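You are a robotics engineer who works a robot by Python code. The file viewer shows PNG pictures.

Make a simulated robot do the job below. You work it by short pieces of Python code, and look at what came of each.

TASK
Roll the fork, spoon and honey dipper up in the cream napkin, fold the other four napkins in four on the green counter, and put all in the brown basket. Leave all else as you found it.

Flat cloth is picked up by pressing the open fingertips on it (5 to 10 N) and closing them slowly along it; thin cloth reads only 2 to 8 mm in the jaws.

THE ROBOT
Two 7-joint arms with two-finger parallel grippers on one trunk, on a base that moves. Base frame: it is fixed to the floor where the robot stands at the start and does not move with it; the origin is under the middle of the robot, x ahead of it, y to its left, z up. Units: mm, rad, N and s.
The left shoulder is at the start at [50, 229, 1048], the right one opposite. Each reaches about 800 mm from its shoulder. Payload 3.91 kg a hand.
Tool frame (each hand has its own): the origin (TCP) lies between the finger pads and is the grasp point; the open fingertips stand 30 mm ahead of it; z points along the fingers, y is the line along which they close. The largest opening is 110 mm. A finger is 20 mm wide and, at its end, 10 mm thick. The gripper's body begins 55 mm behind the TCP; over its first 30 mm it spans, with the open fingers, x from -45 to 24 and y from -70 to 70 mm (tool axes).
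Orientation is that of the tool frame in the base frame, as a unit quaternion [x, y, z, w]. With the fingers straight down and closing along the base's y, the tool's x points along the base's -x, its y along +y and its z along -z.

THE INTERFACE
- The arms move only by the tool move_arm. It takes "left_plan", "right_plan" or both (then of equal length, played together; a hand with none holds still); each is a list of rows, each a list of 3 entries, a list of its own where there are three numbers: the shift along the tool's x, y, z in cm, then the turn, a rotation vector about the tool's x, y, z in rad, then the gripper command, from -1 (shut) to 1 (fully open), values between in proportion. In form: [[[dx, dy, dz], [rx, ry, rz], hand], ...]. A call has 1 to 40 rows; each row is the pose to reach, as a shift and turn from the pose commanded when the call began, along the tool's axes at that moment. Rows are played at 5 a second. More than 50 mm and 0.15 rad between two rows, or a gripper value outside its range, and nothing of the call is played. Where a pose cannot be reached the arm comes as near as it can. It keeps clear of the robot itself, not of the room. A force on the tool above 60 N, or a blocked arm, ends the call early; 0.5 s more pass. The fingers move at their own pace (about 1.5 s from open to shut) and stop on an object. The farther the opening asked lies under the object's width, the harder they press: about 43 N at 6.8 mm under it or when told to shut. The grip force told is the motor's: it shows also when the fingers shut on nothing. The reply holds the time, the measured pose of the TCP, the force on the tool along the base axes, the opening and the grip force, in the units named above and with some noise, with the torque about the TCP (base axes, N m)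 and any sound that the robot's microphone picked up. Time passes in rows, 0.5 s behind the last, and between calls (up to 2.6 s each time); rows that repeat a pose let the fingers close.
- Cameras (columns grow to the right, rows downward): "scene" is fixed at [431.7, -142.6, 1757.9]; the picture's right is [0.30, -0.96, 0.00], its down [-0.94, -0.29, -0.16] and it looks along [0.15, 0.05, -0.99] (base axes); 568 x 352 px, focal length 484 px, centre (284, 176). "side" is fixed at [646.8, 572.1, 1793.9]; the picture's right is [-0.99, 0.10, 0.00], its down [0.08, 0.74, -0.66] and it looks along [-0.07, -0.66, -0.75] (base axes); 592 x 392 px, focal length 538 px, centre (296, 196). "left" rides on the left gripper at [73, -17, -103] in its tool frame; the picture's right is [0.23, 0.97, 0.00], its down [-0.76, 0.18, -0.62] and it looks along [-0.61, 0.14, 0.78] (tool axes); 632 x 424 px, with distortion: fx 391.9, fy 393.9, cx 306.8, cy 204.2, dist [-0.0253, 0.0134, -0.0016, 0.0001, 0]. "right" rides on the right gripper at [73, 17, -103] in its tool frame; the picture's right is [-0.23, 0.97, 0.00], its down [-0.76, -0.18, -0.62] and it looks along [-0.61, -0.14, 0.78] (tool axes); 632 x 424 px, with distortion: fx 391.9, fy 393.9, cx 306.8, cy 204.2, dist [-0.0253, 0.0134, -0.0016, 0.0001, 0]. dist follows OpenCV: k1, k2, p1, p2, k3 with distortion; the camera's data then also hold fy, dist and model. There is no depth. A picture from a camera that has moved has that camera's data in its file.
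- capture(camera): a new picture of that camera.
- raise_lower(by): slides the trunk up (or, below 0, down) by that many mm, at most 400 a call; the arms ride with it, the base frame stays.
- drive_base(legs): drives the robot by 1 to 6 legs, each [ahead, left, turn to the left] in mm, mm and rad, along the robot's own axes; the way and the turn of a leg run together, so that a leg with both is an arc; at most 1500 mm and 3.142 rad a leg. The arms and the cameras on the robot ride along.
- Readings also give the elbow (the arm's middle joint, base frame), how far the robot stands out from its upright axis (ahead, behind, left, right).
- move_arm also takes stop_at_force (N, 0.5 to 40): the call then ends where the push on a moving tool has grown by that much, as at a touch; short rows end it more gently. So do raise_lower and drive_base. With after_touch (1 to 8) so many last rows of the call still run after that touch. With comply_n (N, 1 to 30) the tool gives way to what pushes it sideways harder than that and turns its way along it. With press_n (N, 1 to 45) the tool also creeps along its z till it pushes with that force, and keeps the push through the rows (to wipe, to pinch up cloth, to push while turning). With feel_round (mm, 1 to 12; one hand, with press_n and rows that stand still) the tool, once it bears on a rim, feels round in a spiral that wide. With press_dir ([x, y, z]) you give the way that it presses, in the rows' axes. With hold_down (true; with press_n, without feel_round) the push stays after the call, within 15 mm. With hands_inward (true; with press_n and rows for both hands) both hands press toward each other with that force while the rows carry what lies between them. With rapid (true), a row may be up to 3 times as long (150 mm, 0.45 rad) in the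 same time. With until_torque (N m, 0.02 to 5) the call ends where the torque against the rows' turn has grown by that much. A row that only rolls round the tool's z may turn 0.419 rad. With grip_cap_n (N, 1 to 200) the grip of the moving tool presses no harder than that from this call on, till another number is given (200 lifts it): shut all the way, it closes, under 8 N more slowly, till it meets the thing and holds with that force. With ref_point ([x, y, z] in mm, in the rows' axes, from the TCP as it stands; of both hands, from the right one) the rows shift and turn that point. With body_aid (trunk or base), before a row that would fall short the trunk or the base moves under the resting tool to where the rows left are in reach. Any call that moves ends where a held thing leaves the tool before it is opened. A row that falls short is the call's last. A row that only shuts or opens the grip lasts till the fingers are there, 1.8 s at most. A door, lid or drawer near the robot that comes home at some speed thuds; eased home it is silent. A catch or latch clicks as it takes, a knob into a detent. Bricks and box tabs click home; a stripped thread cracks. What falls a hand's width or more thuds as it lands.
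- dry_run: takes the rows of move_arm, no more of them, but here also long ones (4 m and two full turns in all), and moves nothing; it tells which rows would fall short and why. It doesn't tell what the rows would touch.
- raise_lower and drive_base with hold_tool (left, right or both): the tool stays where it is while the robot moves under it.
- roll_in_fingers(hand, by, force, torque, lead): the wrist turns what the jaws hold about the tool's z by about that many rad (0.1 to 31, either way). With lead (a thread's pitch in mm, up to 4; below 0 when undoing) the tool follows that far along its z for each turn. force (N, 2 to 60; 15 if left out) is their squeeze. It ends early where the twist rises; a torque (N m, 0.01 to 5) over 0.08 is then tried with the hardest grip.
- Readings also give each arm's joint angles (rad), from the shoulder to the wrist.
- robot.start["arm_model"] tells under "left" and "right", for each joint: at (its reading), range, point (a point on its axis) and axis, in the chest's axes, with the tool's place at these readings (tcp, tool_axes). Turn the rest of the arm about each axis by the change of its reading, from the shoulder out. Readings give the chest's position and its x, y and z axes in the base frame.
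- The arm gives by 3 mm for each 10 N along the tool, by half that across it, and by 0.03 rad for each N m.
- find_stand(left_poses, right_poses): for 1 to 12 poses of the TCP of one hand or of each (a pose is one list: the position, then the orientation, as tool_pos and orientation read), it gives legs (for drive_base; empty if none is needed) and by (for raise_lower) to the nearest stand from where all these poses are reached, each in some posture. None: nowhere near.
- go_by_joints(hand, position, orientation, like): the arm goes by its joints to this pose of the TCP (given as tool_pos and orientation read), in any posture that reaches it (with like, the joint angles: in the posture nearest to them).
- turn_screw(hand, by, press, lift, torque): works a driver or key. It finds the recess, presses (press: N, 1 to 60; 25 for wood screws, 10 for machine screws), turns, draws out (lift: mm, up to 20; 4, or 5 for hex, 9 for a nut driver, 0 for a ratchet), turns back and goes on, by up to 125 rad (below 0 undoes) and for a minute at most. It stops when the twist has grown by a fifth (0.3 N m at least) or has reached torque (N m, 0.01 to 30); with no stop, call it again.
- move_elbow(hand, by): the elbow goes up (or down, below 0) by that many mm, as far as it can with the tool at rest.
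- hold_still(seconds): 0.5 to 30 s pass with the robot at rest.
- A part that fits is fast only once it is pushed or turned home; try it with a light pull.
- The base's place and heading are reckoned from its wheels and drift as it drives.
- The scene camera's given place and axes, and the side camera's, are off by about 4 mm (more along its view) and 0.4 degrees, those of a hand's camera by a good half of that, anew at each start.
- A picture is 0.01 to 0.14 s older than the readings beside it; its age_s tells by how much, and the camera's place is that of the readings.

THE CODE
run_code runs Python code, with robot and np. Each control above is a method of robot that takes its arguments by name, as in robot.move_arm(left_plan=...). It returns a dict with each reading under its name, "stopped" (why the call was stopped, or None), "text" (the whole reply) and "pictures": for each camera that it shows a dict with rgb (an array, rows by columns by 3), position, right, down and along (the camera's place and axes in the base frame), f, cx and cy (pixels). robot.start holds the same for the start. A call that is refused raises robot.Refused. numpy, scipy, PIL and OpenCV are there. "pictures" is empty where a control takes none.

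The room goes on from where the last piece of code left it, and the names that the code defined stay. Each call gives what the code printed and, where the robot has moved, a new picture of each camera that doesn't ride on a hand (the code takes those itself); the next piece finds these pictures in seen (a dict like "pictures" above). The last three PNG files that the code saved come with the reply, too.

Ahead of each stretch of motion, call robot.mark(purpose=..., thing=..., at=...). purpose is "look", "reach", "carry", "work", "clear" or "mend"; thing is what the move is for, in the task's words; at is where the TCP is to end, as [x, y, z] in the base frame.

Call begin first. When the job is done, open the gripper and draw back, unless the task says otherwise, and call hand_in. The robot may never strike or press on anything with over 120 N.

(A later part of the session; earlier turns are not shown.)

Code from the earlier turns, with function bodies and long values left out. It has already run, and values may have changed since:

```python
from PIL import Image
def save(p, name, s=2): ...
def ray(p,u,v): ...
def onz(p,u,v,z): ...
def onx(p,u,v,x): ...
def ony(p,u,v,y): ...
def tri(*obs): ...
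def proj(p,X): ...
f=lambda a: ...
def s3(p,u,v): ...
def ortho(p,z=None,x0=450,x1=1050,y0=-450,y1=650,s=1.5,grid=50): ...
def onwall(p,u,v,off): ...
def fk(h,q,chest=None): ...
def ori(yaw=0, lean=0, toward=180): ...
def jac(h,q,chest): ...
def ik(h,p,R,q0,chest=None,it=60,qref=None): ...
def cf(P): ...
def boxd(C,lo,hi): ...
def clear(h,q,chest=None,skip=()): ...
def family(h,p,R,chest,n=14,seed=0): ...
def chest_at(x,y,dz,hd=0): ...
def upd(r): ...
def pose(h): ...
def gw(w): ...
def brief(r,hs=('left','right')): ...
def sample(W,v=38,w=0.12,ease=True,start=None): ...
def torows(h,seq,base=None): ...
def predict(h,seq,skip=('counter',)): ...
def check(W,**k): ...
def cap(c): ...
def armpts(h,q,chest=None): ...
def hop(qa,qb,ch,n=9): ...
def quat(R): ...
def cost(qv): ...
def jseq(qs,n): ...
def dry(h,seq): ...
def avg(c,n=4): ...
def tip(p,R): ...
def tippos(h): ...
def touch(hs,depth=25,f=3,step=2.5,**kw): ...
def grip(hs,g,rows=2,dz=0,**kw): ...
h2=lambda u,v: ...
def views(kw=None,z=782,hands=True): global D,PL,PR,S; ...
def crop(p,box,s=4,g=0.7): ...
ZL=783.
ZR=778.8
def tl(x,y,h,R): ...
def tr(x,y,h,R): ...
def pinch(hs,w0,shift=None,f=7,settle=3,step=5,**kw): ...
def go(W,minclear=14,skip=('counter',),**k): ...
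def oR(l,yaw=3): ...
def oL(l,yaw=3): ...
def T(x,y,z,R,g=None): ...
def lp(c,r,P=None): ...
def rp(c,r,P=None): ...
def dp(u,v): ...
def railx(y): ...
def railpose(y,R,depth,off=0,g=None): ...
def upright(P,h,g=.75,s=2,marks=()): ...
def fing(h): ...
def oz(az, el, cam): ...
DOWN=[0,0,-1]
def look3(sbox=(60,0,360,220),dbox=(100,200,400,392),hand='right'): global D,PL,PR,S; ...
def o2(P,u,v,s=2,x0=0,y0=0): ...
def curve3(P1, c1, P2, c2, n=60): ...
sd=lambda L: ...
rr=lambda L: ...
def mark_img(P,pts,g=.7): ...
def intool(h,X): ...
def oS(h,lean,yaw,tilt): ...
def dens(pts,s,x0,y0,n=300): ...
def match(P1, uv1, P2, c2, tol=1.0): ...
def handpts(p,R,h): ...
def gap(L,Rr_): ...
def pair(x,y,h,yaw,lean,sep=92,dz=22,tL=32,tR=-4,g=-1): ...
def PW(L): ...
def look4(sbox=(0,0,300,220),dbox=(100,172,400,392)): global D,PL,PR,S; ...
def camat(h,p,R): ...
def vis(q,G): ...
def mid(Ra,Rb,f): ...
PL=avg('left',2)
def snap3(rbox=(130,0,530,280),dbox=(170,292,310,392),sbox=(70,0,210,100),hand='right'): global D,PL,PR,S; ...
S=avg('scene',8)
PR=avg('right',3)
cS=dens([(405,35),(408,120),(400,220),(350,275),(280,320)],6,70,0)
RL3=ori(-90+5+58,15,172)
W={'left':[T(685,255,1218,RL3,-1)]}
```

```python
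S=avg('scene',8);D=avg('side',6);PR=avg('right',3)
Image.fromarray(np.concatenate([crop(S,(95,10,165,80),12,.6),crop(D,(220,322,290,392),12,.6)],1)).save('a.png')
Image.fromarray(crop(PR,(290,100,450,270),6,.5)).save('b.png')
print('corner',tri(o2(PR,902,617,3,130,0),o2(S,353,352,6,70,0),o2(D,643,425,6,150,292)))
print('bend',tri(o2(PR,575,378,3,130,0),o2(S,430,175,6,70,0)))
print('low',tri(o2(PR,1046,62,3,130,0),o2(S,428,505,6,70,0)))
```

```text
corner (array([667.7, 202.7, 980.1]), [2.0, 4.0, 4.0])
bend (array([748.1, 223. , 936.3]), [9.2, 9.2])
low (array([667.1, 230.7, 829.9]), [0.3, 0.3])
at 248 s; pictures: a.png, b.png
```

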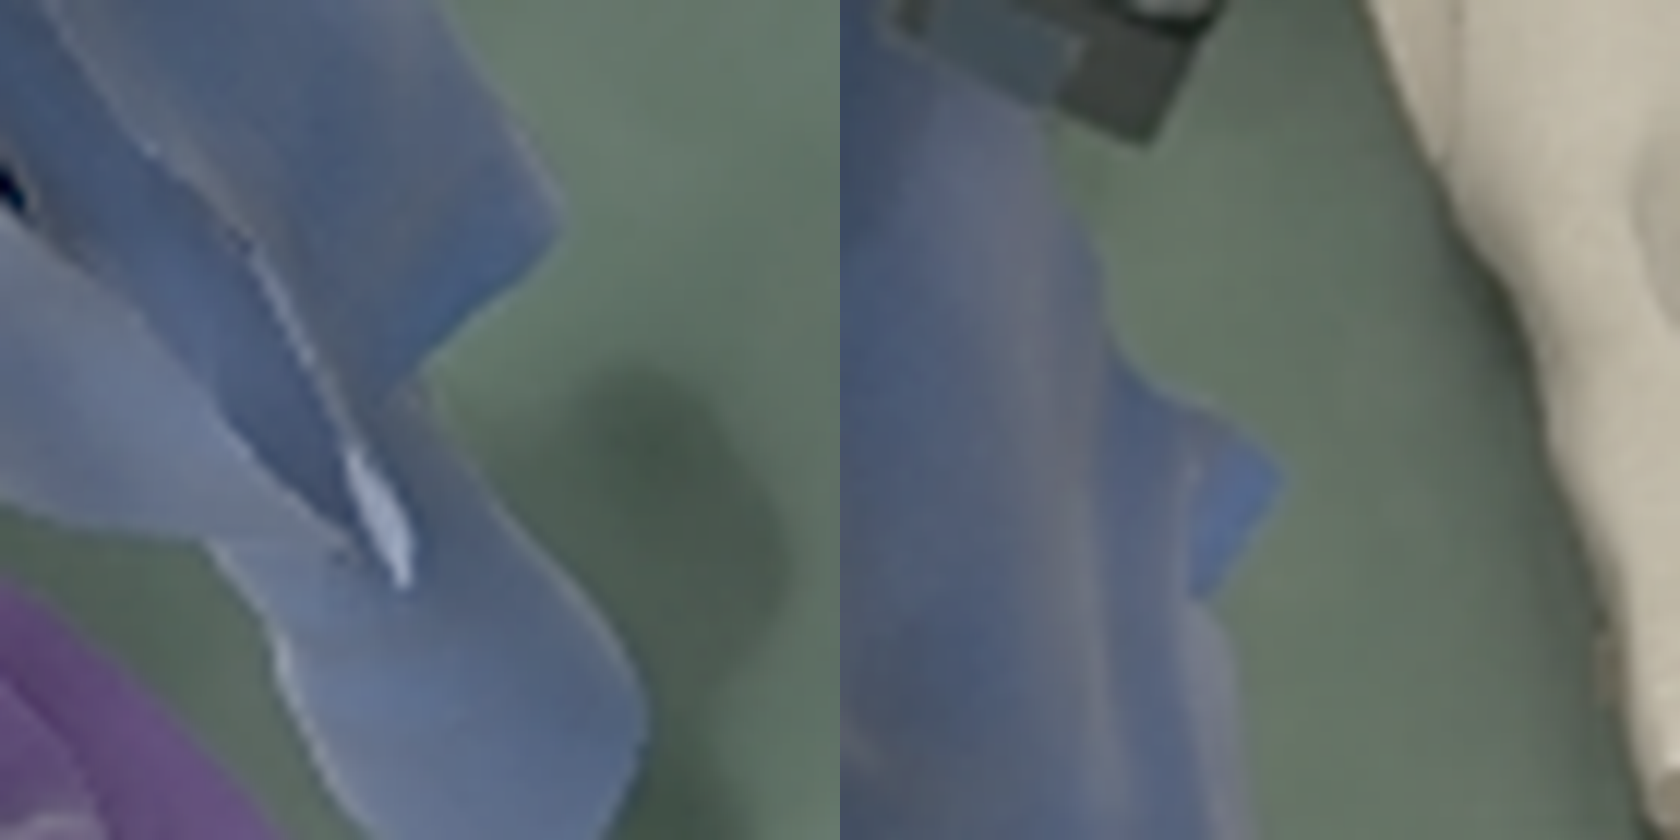

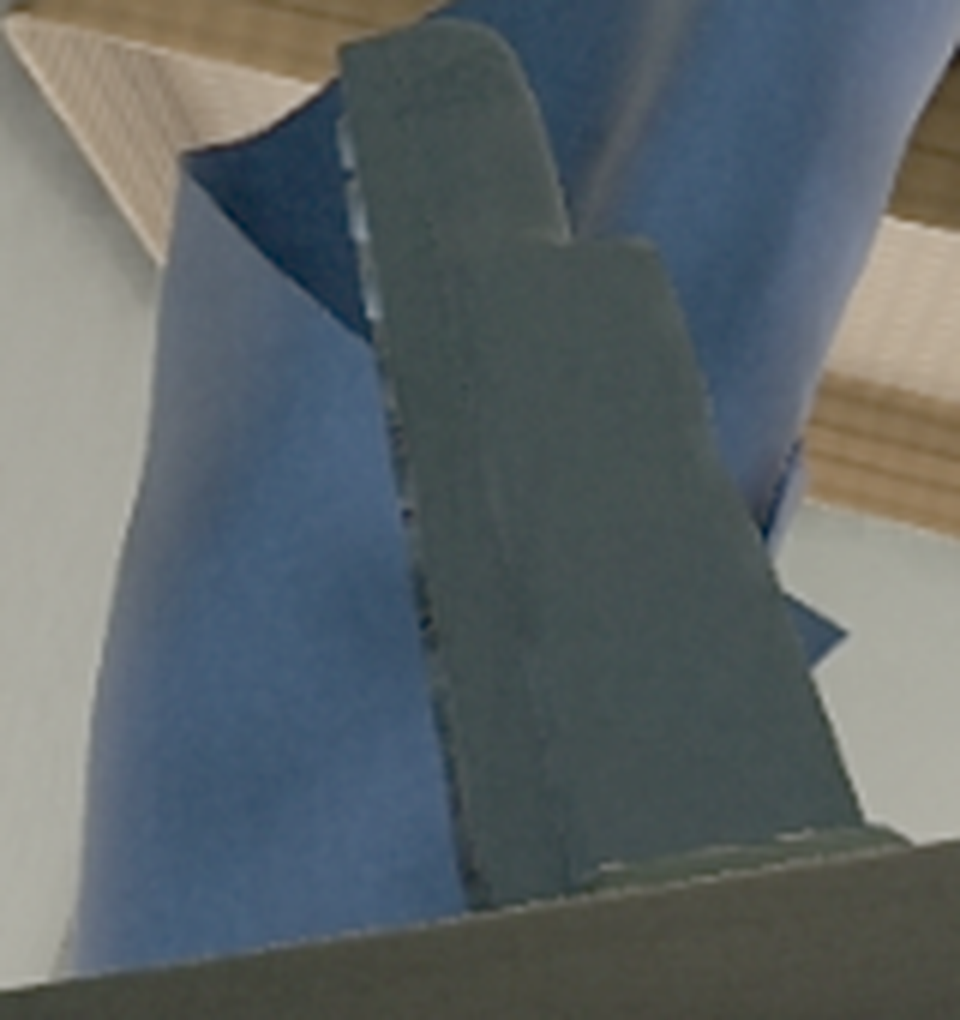

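```python
CC=np.array([667,201,980.])
for dx in (0,50):
  for az,el in [(45,-35),(55,-35),(45,-48),(60,-45)]:
    R=oz(az,el,DOWN);tp=CC+[dx,0,0]+R[:,2]*22-R[:,0]*3
    W={'right':[T(*(tp-R[:,2]*65),R,gw(30)),T(*tp,R,gw(30))]}
    S_=sample(W);print(dx,az,el,len(S_['right']),predict('right',S_['right']))
```

```text
0 45 -35 11 {'clear': (-9, 'frame', 'upper', 3), 'ikerr': np.float64(0.1), 'lim': np.float64(0.07), 'q': [1.39, 0.25, -1.7, 1.93, 0.49, -0.9, 1.15], 'el': [539.0, -211.0, 1130.0]}
0 55 -35 10 {'clear': (-1, 'frame', 'upper', 3), 'ikerr': np.float64(0.1), 'lim': np.float64(0.06), 'q': [1.46, 0.29, -1.76, 1.9, 0.63, -0.67, 0.99], 'el': [538.0, -224.0, 1150.0]}
0 45 -48 11 {'clear': (29, 'frame', 'upper', 3), 'ikerr': np.float64(0.0), 'lim': np.float64(0.05), 'q': [1.74, 0.11, -1.92, 1.84, 0.93, -0.78, 1.19], 'el': [551.0, -172.0, 1233.0]}
0 60 -45 9 {'clear': (55, 'frame', 'upper', 3), 'ikerr': np.float64(0.0), 'lim': np.float64(0.04), 'q': [1.83, 0.14, -2.05, 1.81, 1.04, -0.44, 0.94], 'el': [545.0, -181.0, 1258.0]}
50 45 -35 11 {'clear': (10, 'frame', 'upper', 3), 'ikerr': np.float64(0.1), 'lim': np.float64(0.05), 'q': [1.44, 0.22, -1.73, 1.76, 0.59, -0.75, 1.08], 'el': [544.0, -203.0, 1146.0]}
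50 55 -35 10 {'clear': (22, 'part', 'upper', 4), 'ikerr': np.float64(0.0), 'lim': np.float64(0.04), 'q': [1.54, 0.24, -1.82, 1.71, 0.78, -0.51, 0.89], 'el': [545.0, -210.0, 1172.0]}
50 45 -48 11 {'clear': (65, 'part', 'upper', 3), 'ikerr': np.float64(0.0), 'lim': np.float64(0.03), 'q': [1.84, 0.04, -2.05, 1.65, 1.1, -0.58, 1.09], 'el': [549.0, -150.0, 1261.0]}
50 60 -45 9 {'clear': (85, 'frame', 'upper', 0), 'ikerr': np.float64(0.2), 'lim': np.float64(0.02), 'q': [2.06, -0.09, -2.39, 1.61, 1.34, -0.04, 0.91], 'el': [530.0, -111.0, 1320.0]}
at 248 s; pictures: none, as the robot has not moved
```

```python
RQ=oz(50,-44,DOWN);tp=CC+[35,0,0]+RQ[:,2]*22-RQ[:,0]*3
W={'right':[T(*(tp-RQ[:,2]*55),RQ,gw(32))],'left':[T(720,255,1218,RL3,-1)]}
S_=sample(W,v=25);print(predict('right',S_['right']),predict('left',S_['left']))
robot.mark(purpose='reach',thing='blue napkin',at=tip(tp,RQ).tolist())
go(W,v=25);
snap3(dbox=(150,292,290,392))
snap3(dbox=(150,292,290,392))
```

```text
{'clear': (60, 'part', 'upper', 4), 'ikerr': np.float64(0.0), 'lim': np.float64(0.03), 'q': [1.83, 0.26, -1.93, 1.91, 0.99, -0.64, 1.06], 'el': [535.0, -215.0, 1259.0]} {'clear': (70, 'rail', 'hand', 8), 'ikerr': np.float64(0.1), 'lim': np.float64(0.36), 'q': [2.32, 0.74, -1.8, 1.67, 1.94, -1.64, 0.56], 'el': [507.0, 507.0, 1351.0]}
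t 250.2 stopped None
  right [ 674.5  168.2 1026.4] z [ 0.46  0.55 -0.7 ] F [0.4, 2.4, 1.3] open 32.2 gf 0.1 el [ 535. -213. 1264.] q [ 1.85  0.25 -1.94  1.91  1.   -0.62  1.06] (86, 'frame', 'upper')
  left [ 711.6  256.8 1246.9] z [ 0.26 -0.03 -0.97] F [-0.8, 0.5, 0.2] open 1.6 gf 43.6 el [ 506.  506. 1353.] q [ 2.34  0.74 -1.82  1.67  1.95 -1.64  0.55] (71, 'rail', 'hand')
  * left joints allow a turn about the tool's z of [3.491, -2.618]
  * right joints allow a turn about the tool's z of [3.142, -6.283]
at 252 s; pictures: scene, side, a.png, b.png
```

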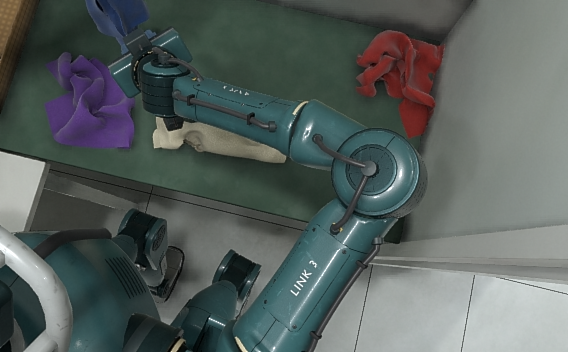

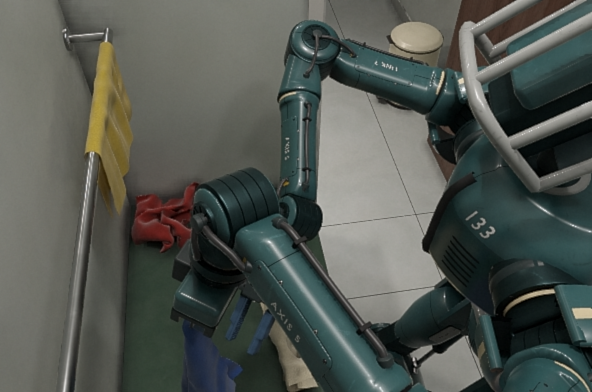

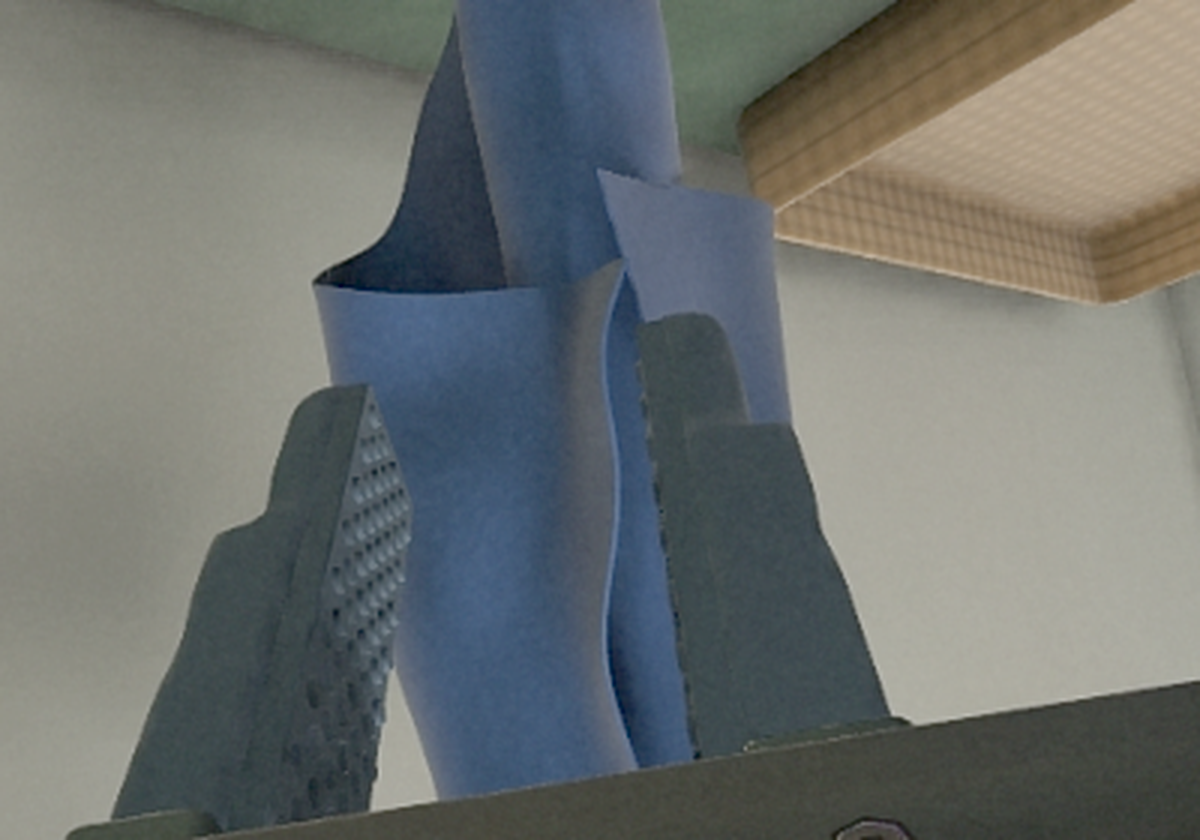

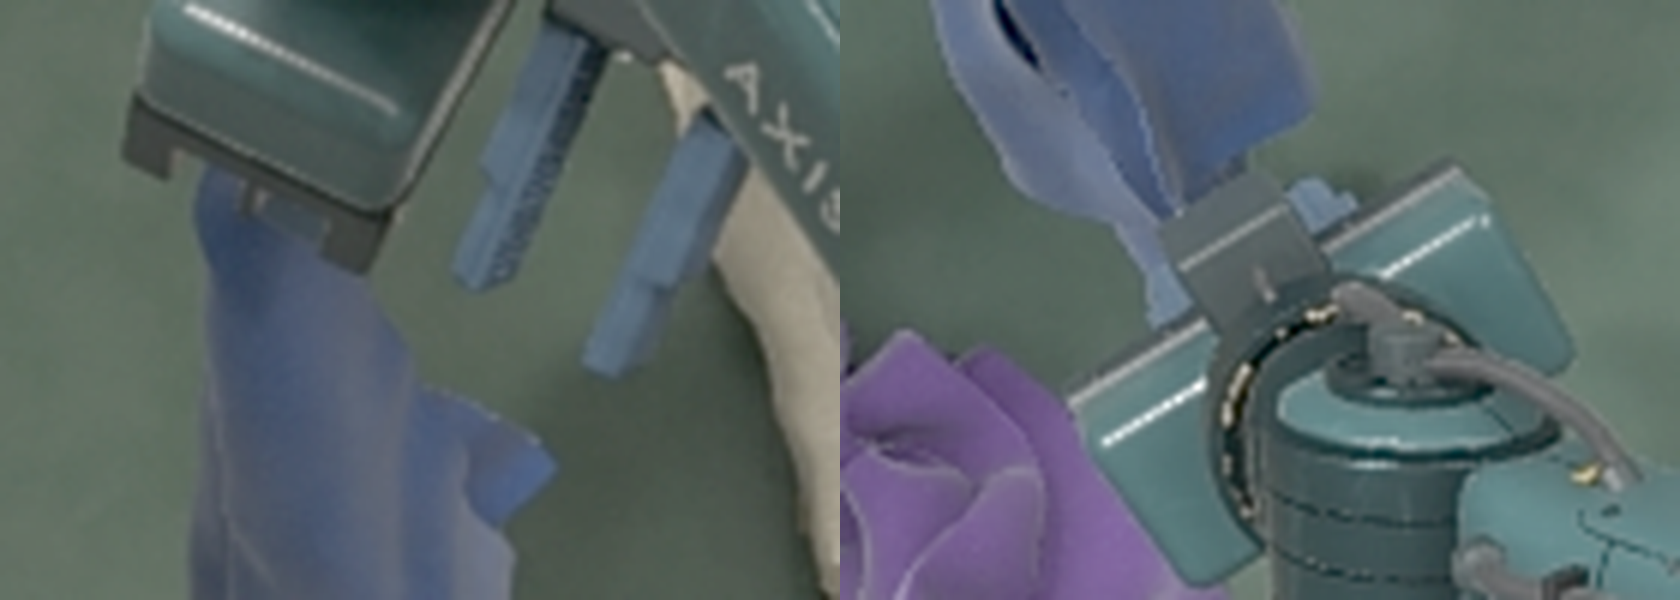

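```python
cc,e=tri(o2(PR,622,260,3,130,0),o2(D,558,465,6,150,292));print(cc,e,intool('right',cc))
e1=dens([(622,260),(607,330),(612,450),(614,550),(606,650),(635,770)],3,130,0)
for uv in dens([(558,465),(525,430),(470,405),(420,385),(405,340)],6,150,292,5):
    m=match(D,uv,PR,e1);X=np.array(m[-1]);print('hem',m,intool('right',X))
e2=dens([(622,260),(580,280),(500,290),(400,292),(315,285)],3,130,0)
for uv in dens([(558,465),(535,492),(505,525)],6,150,292,3):
    m=match(D,uv,PR,e2);X=np.array(m[-1]);print('bot',m,intool('right',X))
print([intool('right',onz(*o2(PR,598,170,3,130,0),z)) for z in (930,945)])
```

```text
[692.1 208.1 978.2] [1.5, 1.5] [ 5. 12. 64.]
hem [[693.0, 208.5, 981.1]] [ 3. 12. 62.]
hem [[700.5, 209.2, 1007.2]] [-20.   6.  48.]
hem [[710.7, 212.5, 1029.0]] [-42.   1.  39.]
hem ('near', np.float64(-4.2), [719.3, 219.3, 1052.4]) [-66.  -1.  31.]
hem ('near', np.float64(-15.5), [719.5, 212.1, 1054.4]) [-64.  -6.  25.]
bot [[693.2, 207.3, 978.5]] [ 5. 11. 64.]
bot [[700.5, 213.4, 975.2]] [ 1.  9. 73.]
bot [[708.0, 219.2, 971.8]] [-3.  7. 82.]
[array([ -8.,  11., 146.]), array([  3.,  12., 114.])]
at 252 s; pictures: none, as the robot has not moved
```

```python
p,R=pose('right');tgt=p+R@np.array([-2,9,48.])
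robot.mark(purpose='reach',thing='blue napkin',at=tgt.tolist())
go({'right':[(p+R@np.array([-1,7,22.]),R,gw(30)),(tgt,R,gw(26))]},v=14);
P1=cap('right')
grip('right',-1,rows=2)
PR=cap('right');Image.fromarray(np.concatenate([crop(P1,(200,40,440,280),3,.55),crop(PR,(200,40,440,280),3,.55)],1)).save('a.png')
```

```text
t 253.5 stopped None
  right [691.3 201.4 994.6] z [ 0.46  0.55 -0.7 ] F [0.4, 2.4, 1.5] open 27.6 gf 0.0 el [ 549. -177. 1239.] q [ 1.76  0.13 -1.96  1.76  0.95 -0.6   1.08] (121, 'part', 'upper')
  * right joints allow a turn about the tool's z of [3.142, -3.84]
t 254.4 stopped None
  right [691.2 201.5 994.5] z [ 0.46  0.55 -0.7 ] F [0.4, 2.3, 1.5] open 1.6 gf 43.5 el [ 549. -177. 1239.] q [ 1.76  0.13 -1.96  1.76  0.95 -0.6   1.08] (121, 'part', 'upper')
  * left_mean force [-0.57, 0.31, 0.02]
  * right_mean force [0.4, 2.42, 1.47]
  * right joints allow a turn about the tool's z of [3.142, -3.84]
at 255 s; pictures: scene, side, a.png
```

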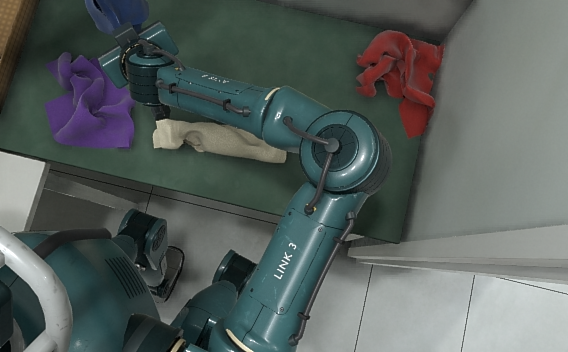

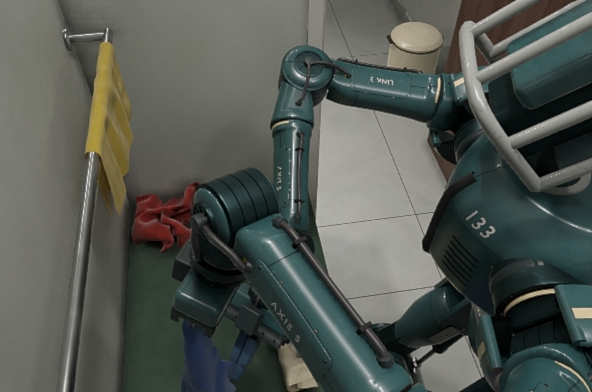

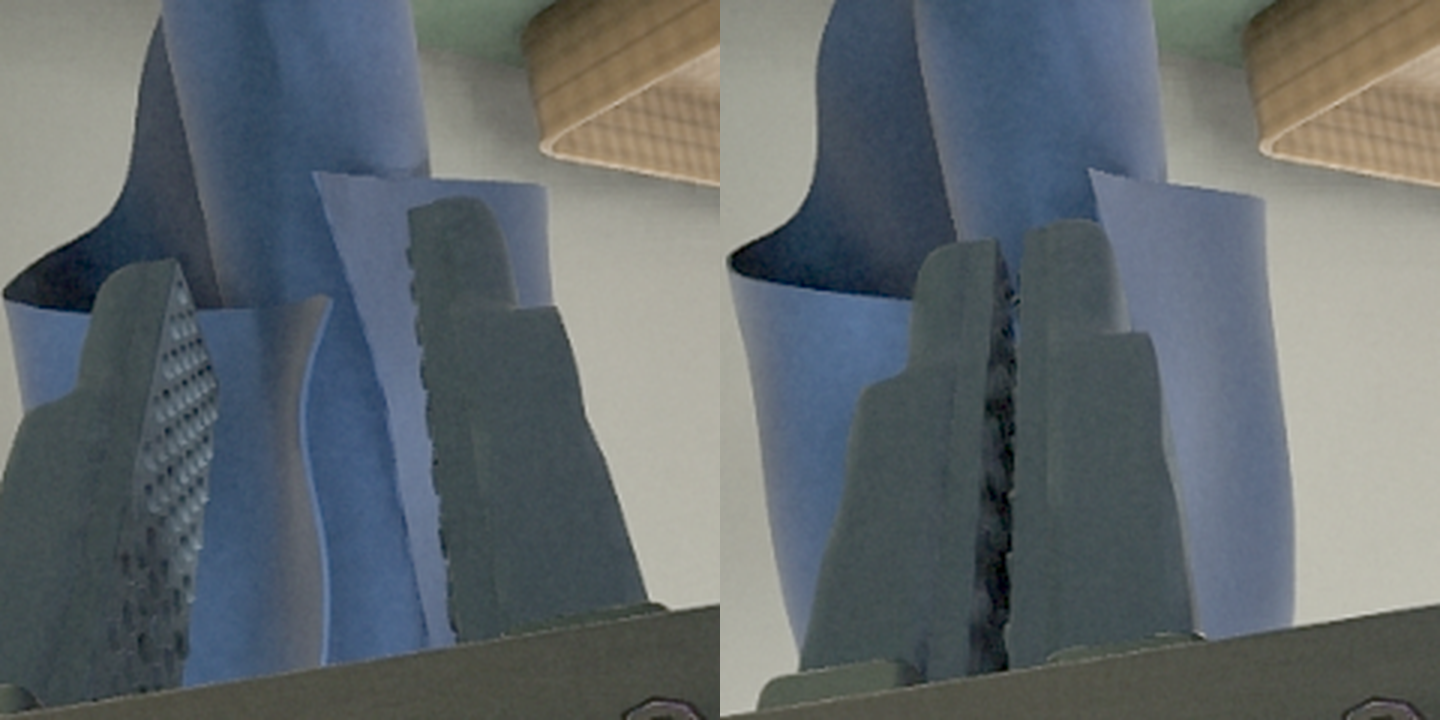

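```python
def pair2(x,y,h,yaw=3,lean=8,sep=280,tL=0,tR=0,g=-1,dz=0):
    # x,y = middle of the held edge; h = fingertip height over the counter
    a=np.radians(yaw);e=np.array([-np.sin(a),np.cos(a),0]);c=np.array([x,y,0.])
    return T(*(c+e*sep/2+[0,0,ZL+h+dz]),oS('left',lean,yaw,tL),g),T(*(c-e*sep/2+[0,0,ZR+h]),oS('right',lean,yaw,tR),g)
a,b=pair2(690,160,335)
W={'left':[T(705,285,1175,mid(RL3,a[1],.55),-1),a],'right':[T(715,95,1050,mid(RQ,b[1],.5),-1),b]}
S_=sample(W);print(predict('right',S_['right']),predict('left',S_['left']))
print([round(np.linalg.norm((a_[0]+30*a_[1][:,2])-(b_[0]+30*b_[1][:,2]))) for a_,b_ in zip(S_['left'],S_['right'])],min(gap(a_,b_) for a_,b_ in zip(S_['left'],S_['right'])))
robot.mark(purpose='work',thing='blue napkin',at=b[0].tolist())
go(W,v=30,w=0.11);look4()
```

```text
{'clear': (71, 'part', 'upper', 5), 'ikerr': np.float64(0.0), 'lim': np.float64(0.49), 'q': [2.2, 0.29, -1.94, 1.55, 2.06, -1.36, -0.62], 'el': [487.0, -221.0, 1359.0]} {'clear': (63, 'rail', 'hand', 2), 'ikerr': np.float64(0.0), 'lim': np.float64(0.36), 'q': [2.17, 0.95, -1.82, 1.94, 1.85, -1.62, -0.44], 'el': [499.0, 554.0, 1296.0]}
[240, 228, 222, 222, 225, 231, 240, 252, 265, 275, 280] 122.8
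t 257.7 stopped None
  left [ 679.3  299.4 1148. ] z [ 0.14  0.   -0.99] F [-0.3, 0.0, 0.4] open 1.6 gf 43.0 el [ 500.  554. 1293.] q [ 2.15  0.95 -1.8   1.93  1.85 -1.63 -0.44] (103, 'rail', 'hand')
  right [ 692.1   18.7 1143.3] z [ 0.14  0.01 -0.99] F [0.0, 0.6, 0.8] open 1.6 gf 42.6 el [ 491. -228. 1349.] q [ 2.15  0.32 -1.89  1.57  2.01 -1.39 -0.6 ] (73, 'frame', 'upper')
  * left joints allow a turn about the tool's z of [2.618, -3.491]
  * right joints allow a turn about the tool's z of [4.014, -2.443]
at 259 s; pictures: scene, side, a.png, b.png
```

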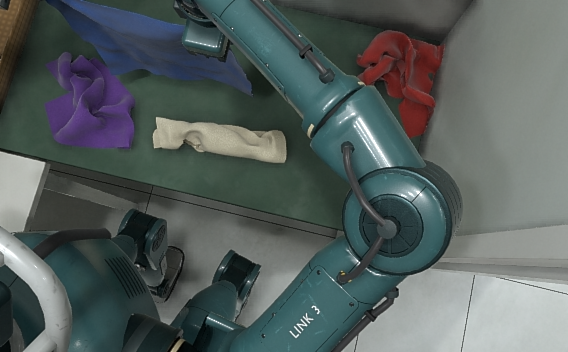

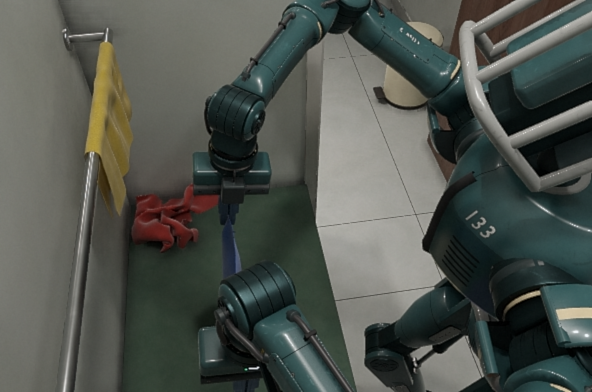

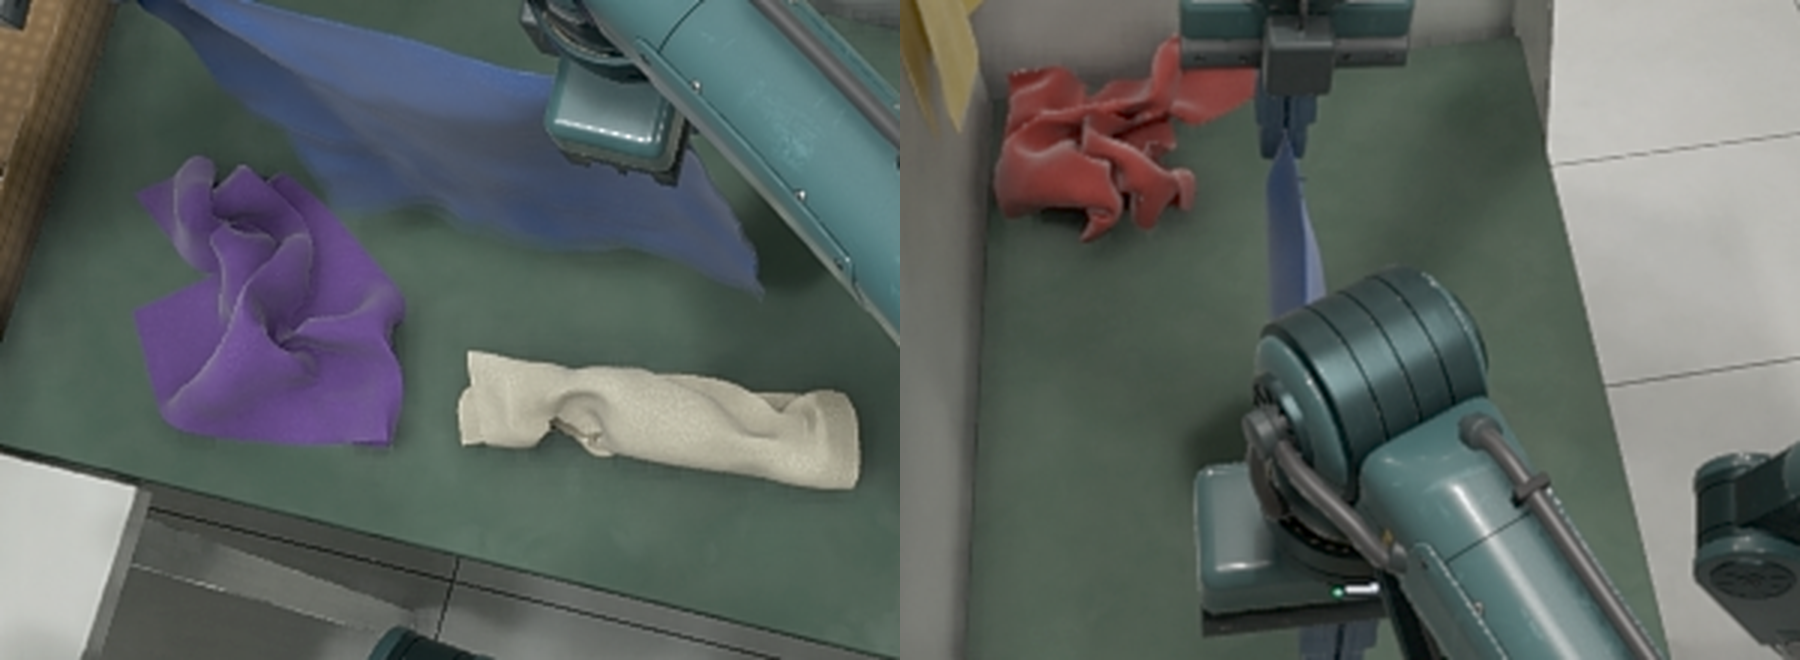

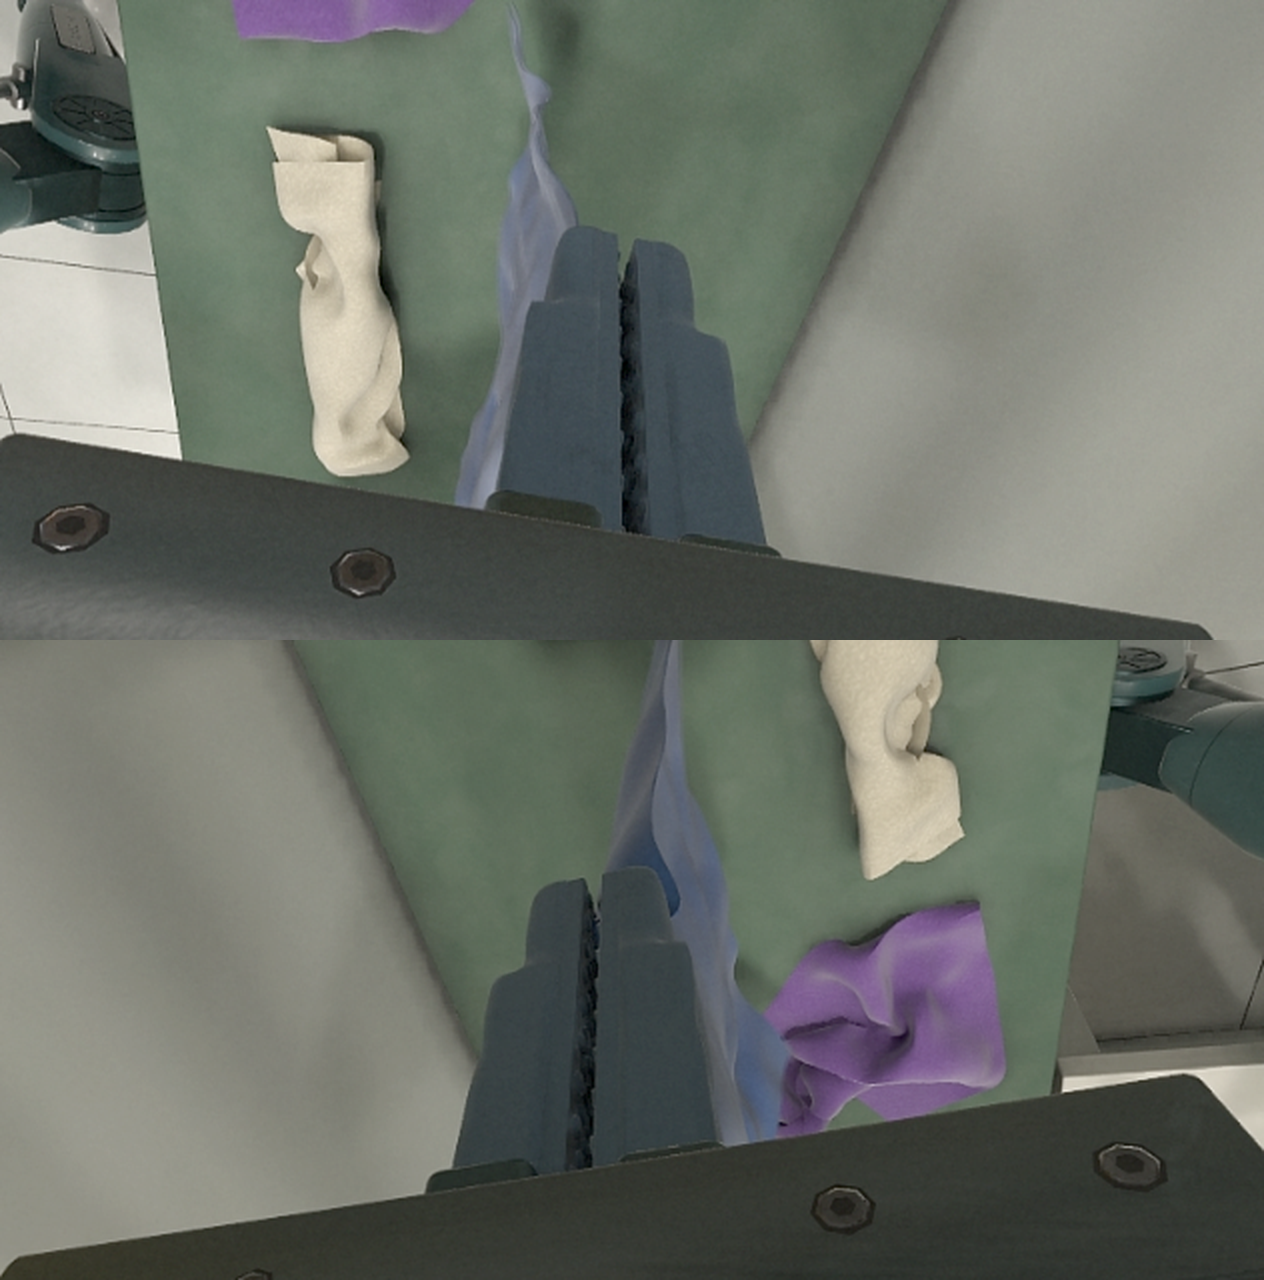

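```python
def lay(x0,y0,yaw,pts,**k):
    a=np.radians(yaw);return [pair2(x0+s*np.cos(a),y0+s*np.sin(a),h,yaw,l,**k) for s,h,l in pts]
FWD=[(0,290,6),(25,271,6),(63,240,8),(108,195,14),(150,150,20),(172,124,24)]
L1=lay(694,160,3,FWD,sep=282)
robot.mark(purpose='work',thing='blue napkin',at=L1[-1][1][0].tolist())
go(PW(L1),v=20,w=0.06);
views(dict(x0=620,x1=940,y0=-60,y1=380,s=2,grid=50))
```

```text
t 263.2 stopped None
  left [845.9 310.2 934.5] z [ 0.41  0.02 -0.91] F [-1.2, 0.3, 0.4] open 1.6 gf 43.2 el [ 566.  504. 1208.] q [ 1.69  0.75 -2.01  1.51  1.29 -0.99 -0.49] (31, 'back', 'hand')
  right [860.7  27.8 929.8] z [ 0.41  0.02 -0.91] F [0.3, 1.3, 0.5] open 1.6 gf 42.8 el [ 558. -146. 1206.] q [ 1.66  0.02 -2.11  0.96  1.64 -0.88 -0.74] (33, 'back', 'hand')
  * left joints allow a turn about the tool's z of [2.443, -3.665]
  * right joints allow a turn about the tool's z of [3.84, -2.269]
at 263 s; pictures: scene, side, a.png, b.png
```

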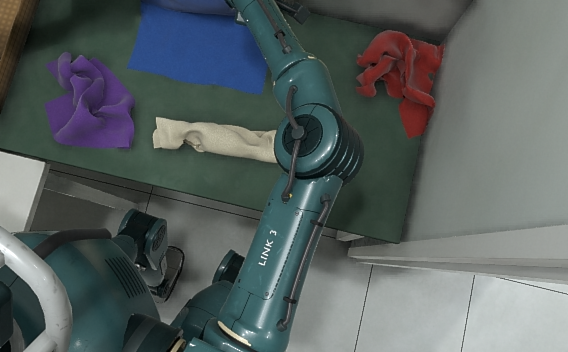

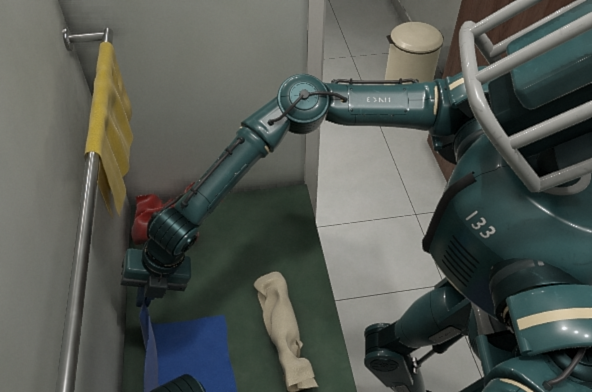

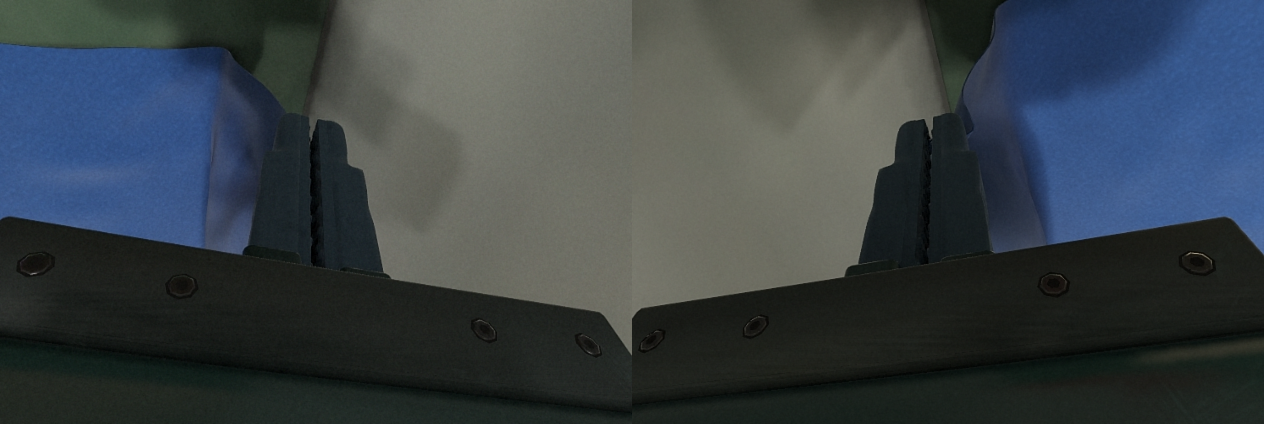

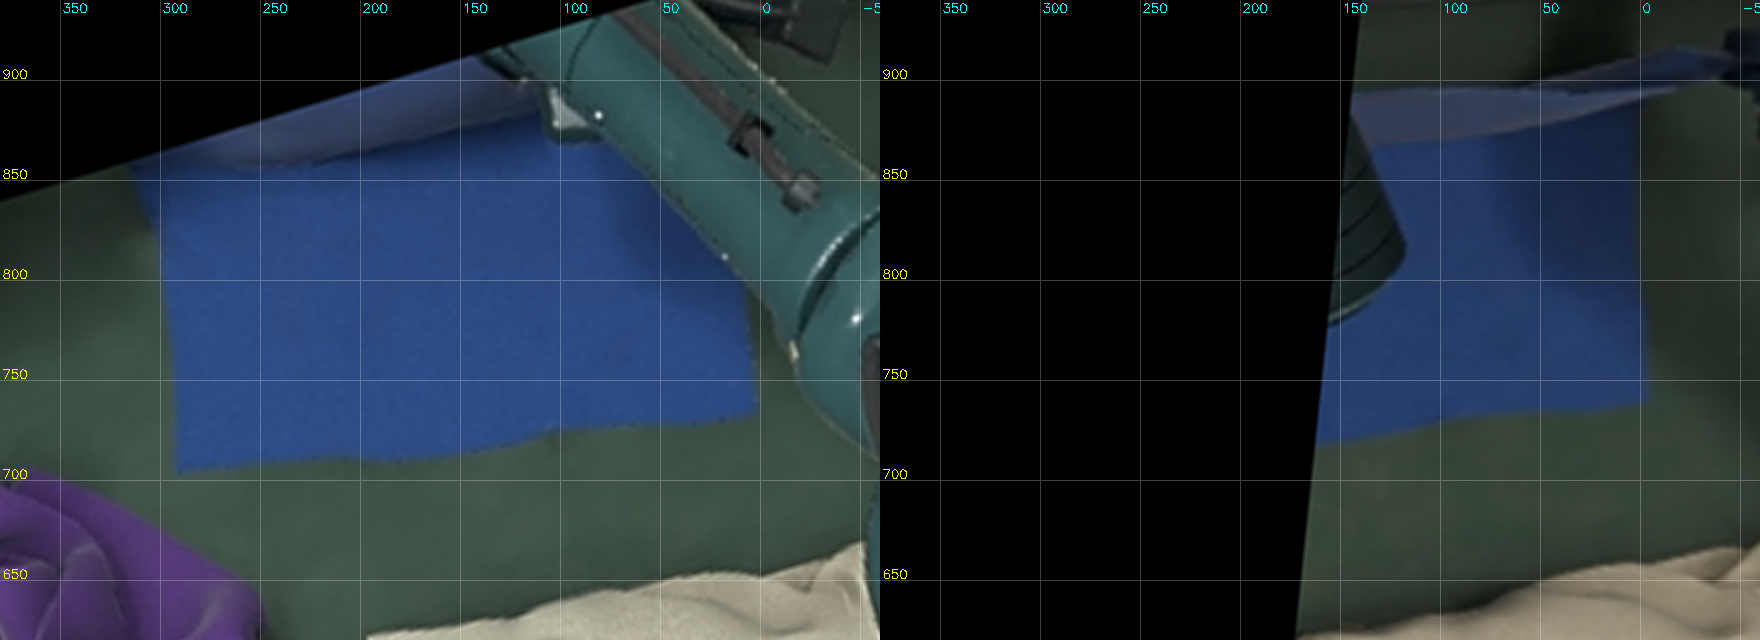

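```python
def lay2(c,yaw,pts,**k):
    a=np.radians(yaw);u=np.array([np.cos(a),np.sin(a)]);e=np.array([-u[1],u[0]])
    return [pair2(*(np.array(c)+u*s+e*t),h,yaw,l,**k) for s,t,h,l in pts]
HEM=(720.5,143.5);YW=5.7
L2=lay2(HEM,YW,[(110,8,115,26),(70,4,93,28),(41,1,56,31),(27,0,11,32)],sep=281)
robot.mark(purpose='work',thing='blue napkin',at=L2[-1][1][0].tolist())
go(PW(L2),v=20,w=0.06,skip=('counter','roll'));
views(dict(x0=620,x1=940,y0=-60,y1=380,s=2,grid=50))
```

```text
t 265.8 stopped None
  left [718.3 284.7 819.4] z [ 0.53  0.05 -0.85] F [-1.3, 0.8, 0.9] open 1.6 gf 43.3 el [ 554.  517. 1148.] q [ 1.44  0.8  -2.13  1.93  0.56 -1.05  0.26] (38, 'roll', 'hand')
  right [745.5   4.7 815.3] z [ 0.53  0.05 -0.85] F [0.7, 1.7, 0.5] open 1.6 gf 42.9 el [ 539. -224. 1153.] q [ 1.49  0.28 -2.17  1.55  0.78 -0.81 -0.  ] (13, 'roll', 'hand')
  * left joints allow a turn about the tool's z of [3.491, -4.363]
  * right joints allow a turn about the tool's z of [4.363, -3.316]
at 266 s; pictures: scene, side, a.png, b.png
```

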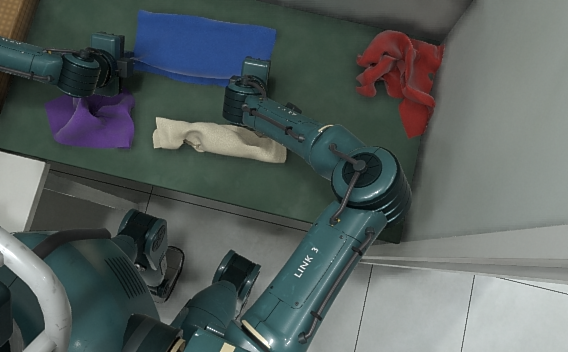

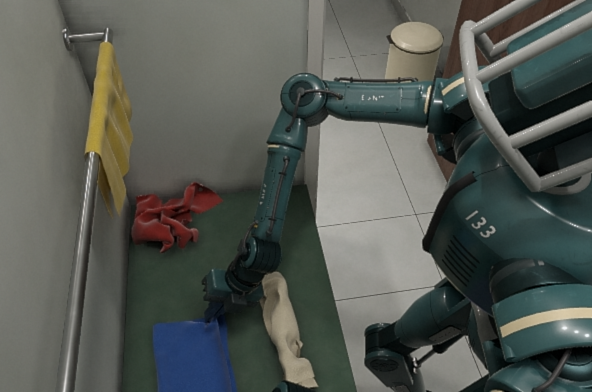

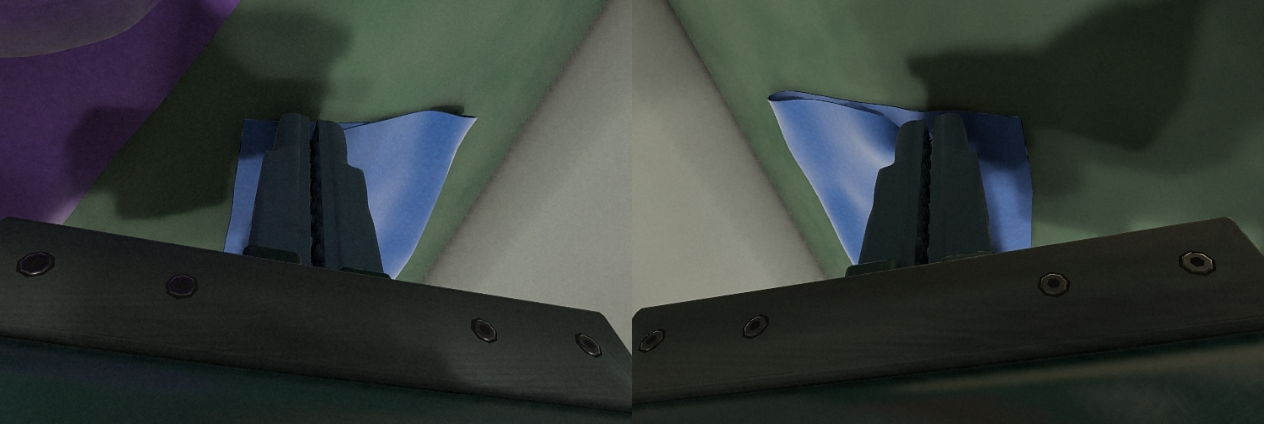

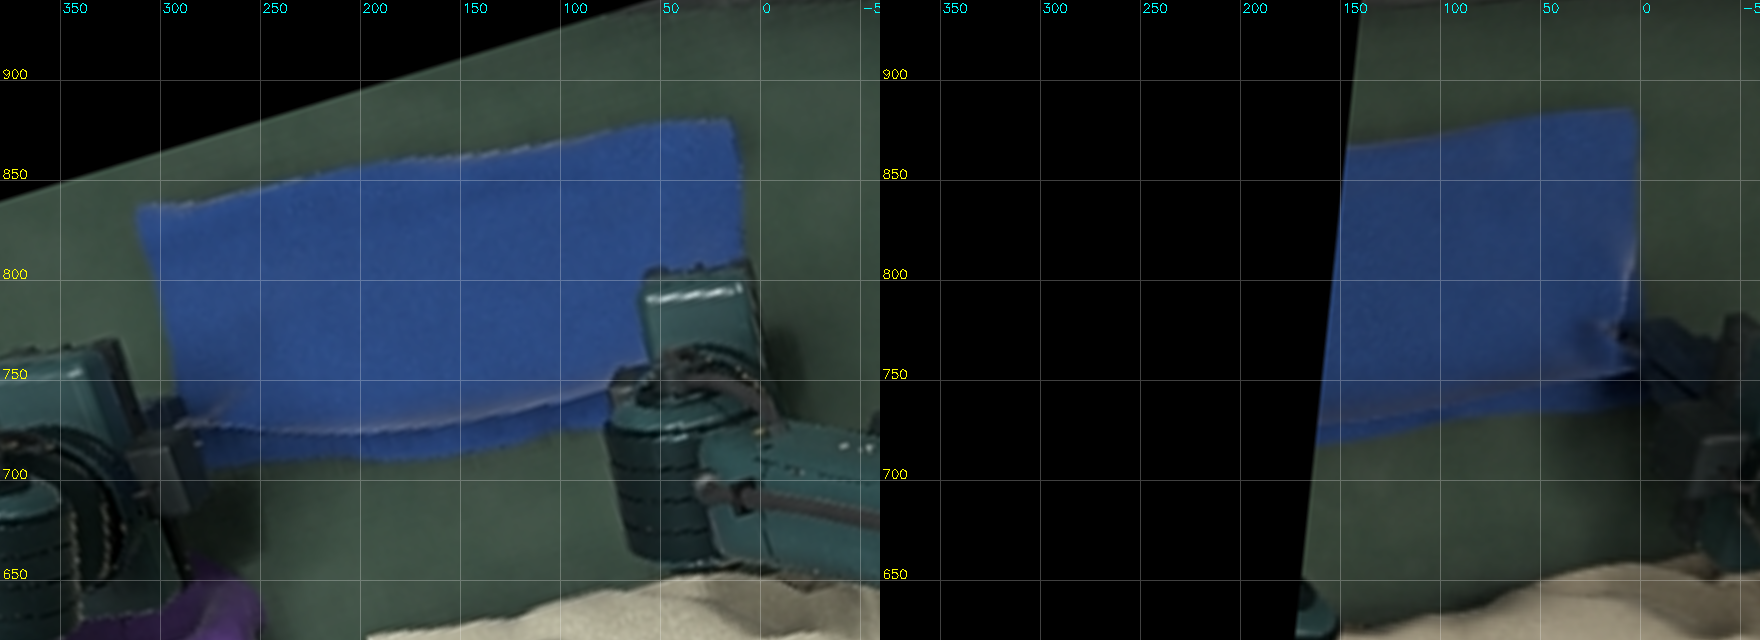

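```python
def release(back=35,w=22,fwd=3):
    out={}
    for h in ('left','right'):
        p,R=pose(h);u=R[:,2]*[1,1,0];u/=np.linalg.norm(u)
        out[h]=[(p-u*fwd+[0,0,5],R,gw(w)),(p-u*fwd-R[:,2]*back+[0,0,10],R,gw(w+8))]
    return out
MID=(790.5,149.8)
a,b=pair2(*MID,40,-84.3,0,126,-15,17,gw(48))
W=release()
W['left']+=[T(800,245,ZL+75,mid(pose('left')[1],a[1],.55),gw(48)),a];W['right']+=[T(730,75,ZR+75,mid(pose('right')[1],b[1],.55),gw(48)),b]
S_=check(W,v=[6,25,38,38]);print([gap(x,y) for x,y in zip(S_['left'],S_['right'])])
```

```text
left 18 rows {'clear': (15, 'back', 'hand', 17), 'ikerr': np.float64(0.0), 'lim': np.float64(0.34), 'q': [1.56, 0.21, -2.15, 1.05, 1.61, -0.94, -2.0], 'el': [615.0, 346.0, 1175.0]}
right 18 rows {'clear': (14, 'roll', 'hand', 0), 'ikerr': np.float64(0.0), 'lim': np.float64(0.38), 'q': [1.3, -0.02, -1.75, 1.28, 1.07, -1.22, 1.21], 'el': [547.0, -130.0, 1103.0]}
dry: every row is in reach
[190.7, 190.8, 190.9, 186.9, 175.6, 159.7, 141.7, 123.6, 106.6, 91.4, 77.7, 64.5, 52.5, 42.6, 36.3, 33.4, 34.6, 35.8]
at 266 s; pictures: scene, side
```

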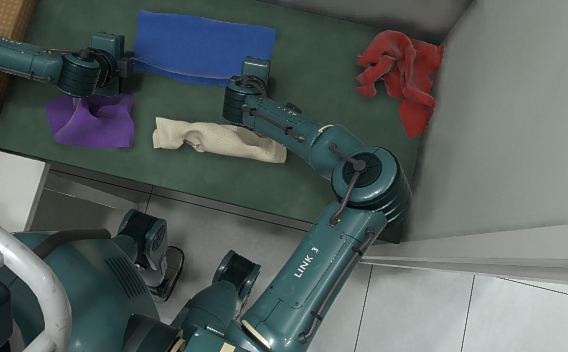

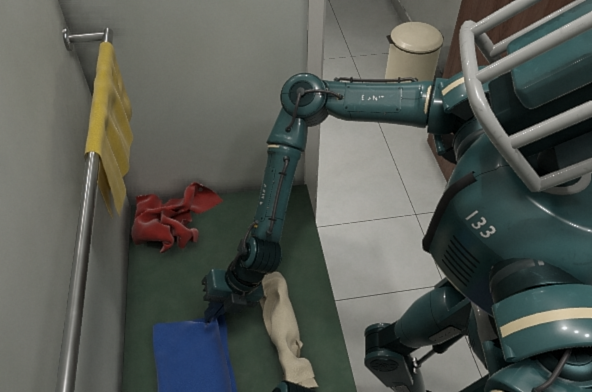

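```python
robot.mark(purpose='reach',thing='blue napkin',at=b[0].tolist())
go(W,v=[6,25,38,38],skip=('counter','roll'),minclear=10);
views(dict(x0=620,x1=940,y0=-60,y1=380,s=2,grid=50))
```

```text
t 270.1 stopped None
  left [844.4 154.3 851.6] z [ 0.25  0.02 -0.97] F [-0.7, 0.3, 0.4] open 46.2 gf 0.1 el [ 615.  349. 1168.] q [ 1.54  0.22 -2.1   1.05  1.56 -0.97 -2.01] (15, 'back', 'hand')
  right [719.3 143.2 848. ] z [ 0.29  0.03 -0.96] F [0.5, 1.0, 0.7] open 46.2 gf 0.0 el [ 547. -130. 1102.] q [ 1.3  -0.02 -1.74  1.28  1.07 -1.22  1.21] (81, 'roll', 'hand')
  * left joints allow a turn about the tool's z of [0.873, -4.887]
  * right joints allow a turn about the tool's z of [2.443, -2.967]
at 270 s; pictures: scene, side, a.png, b.png
```

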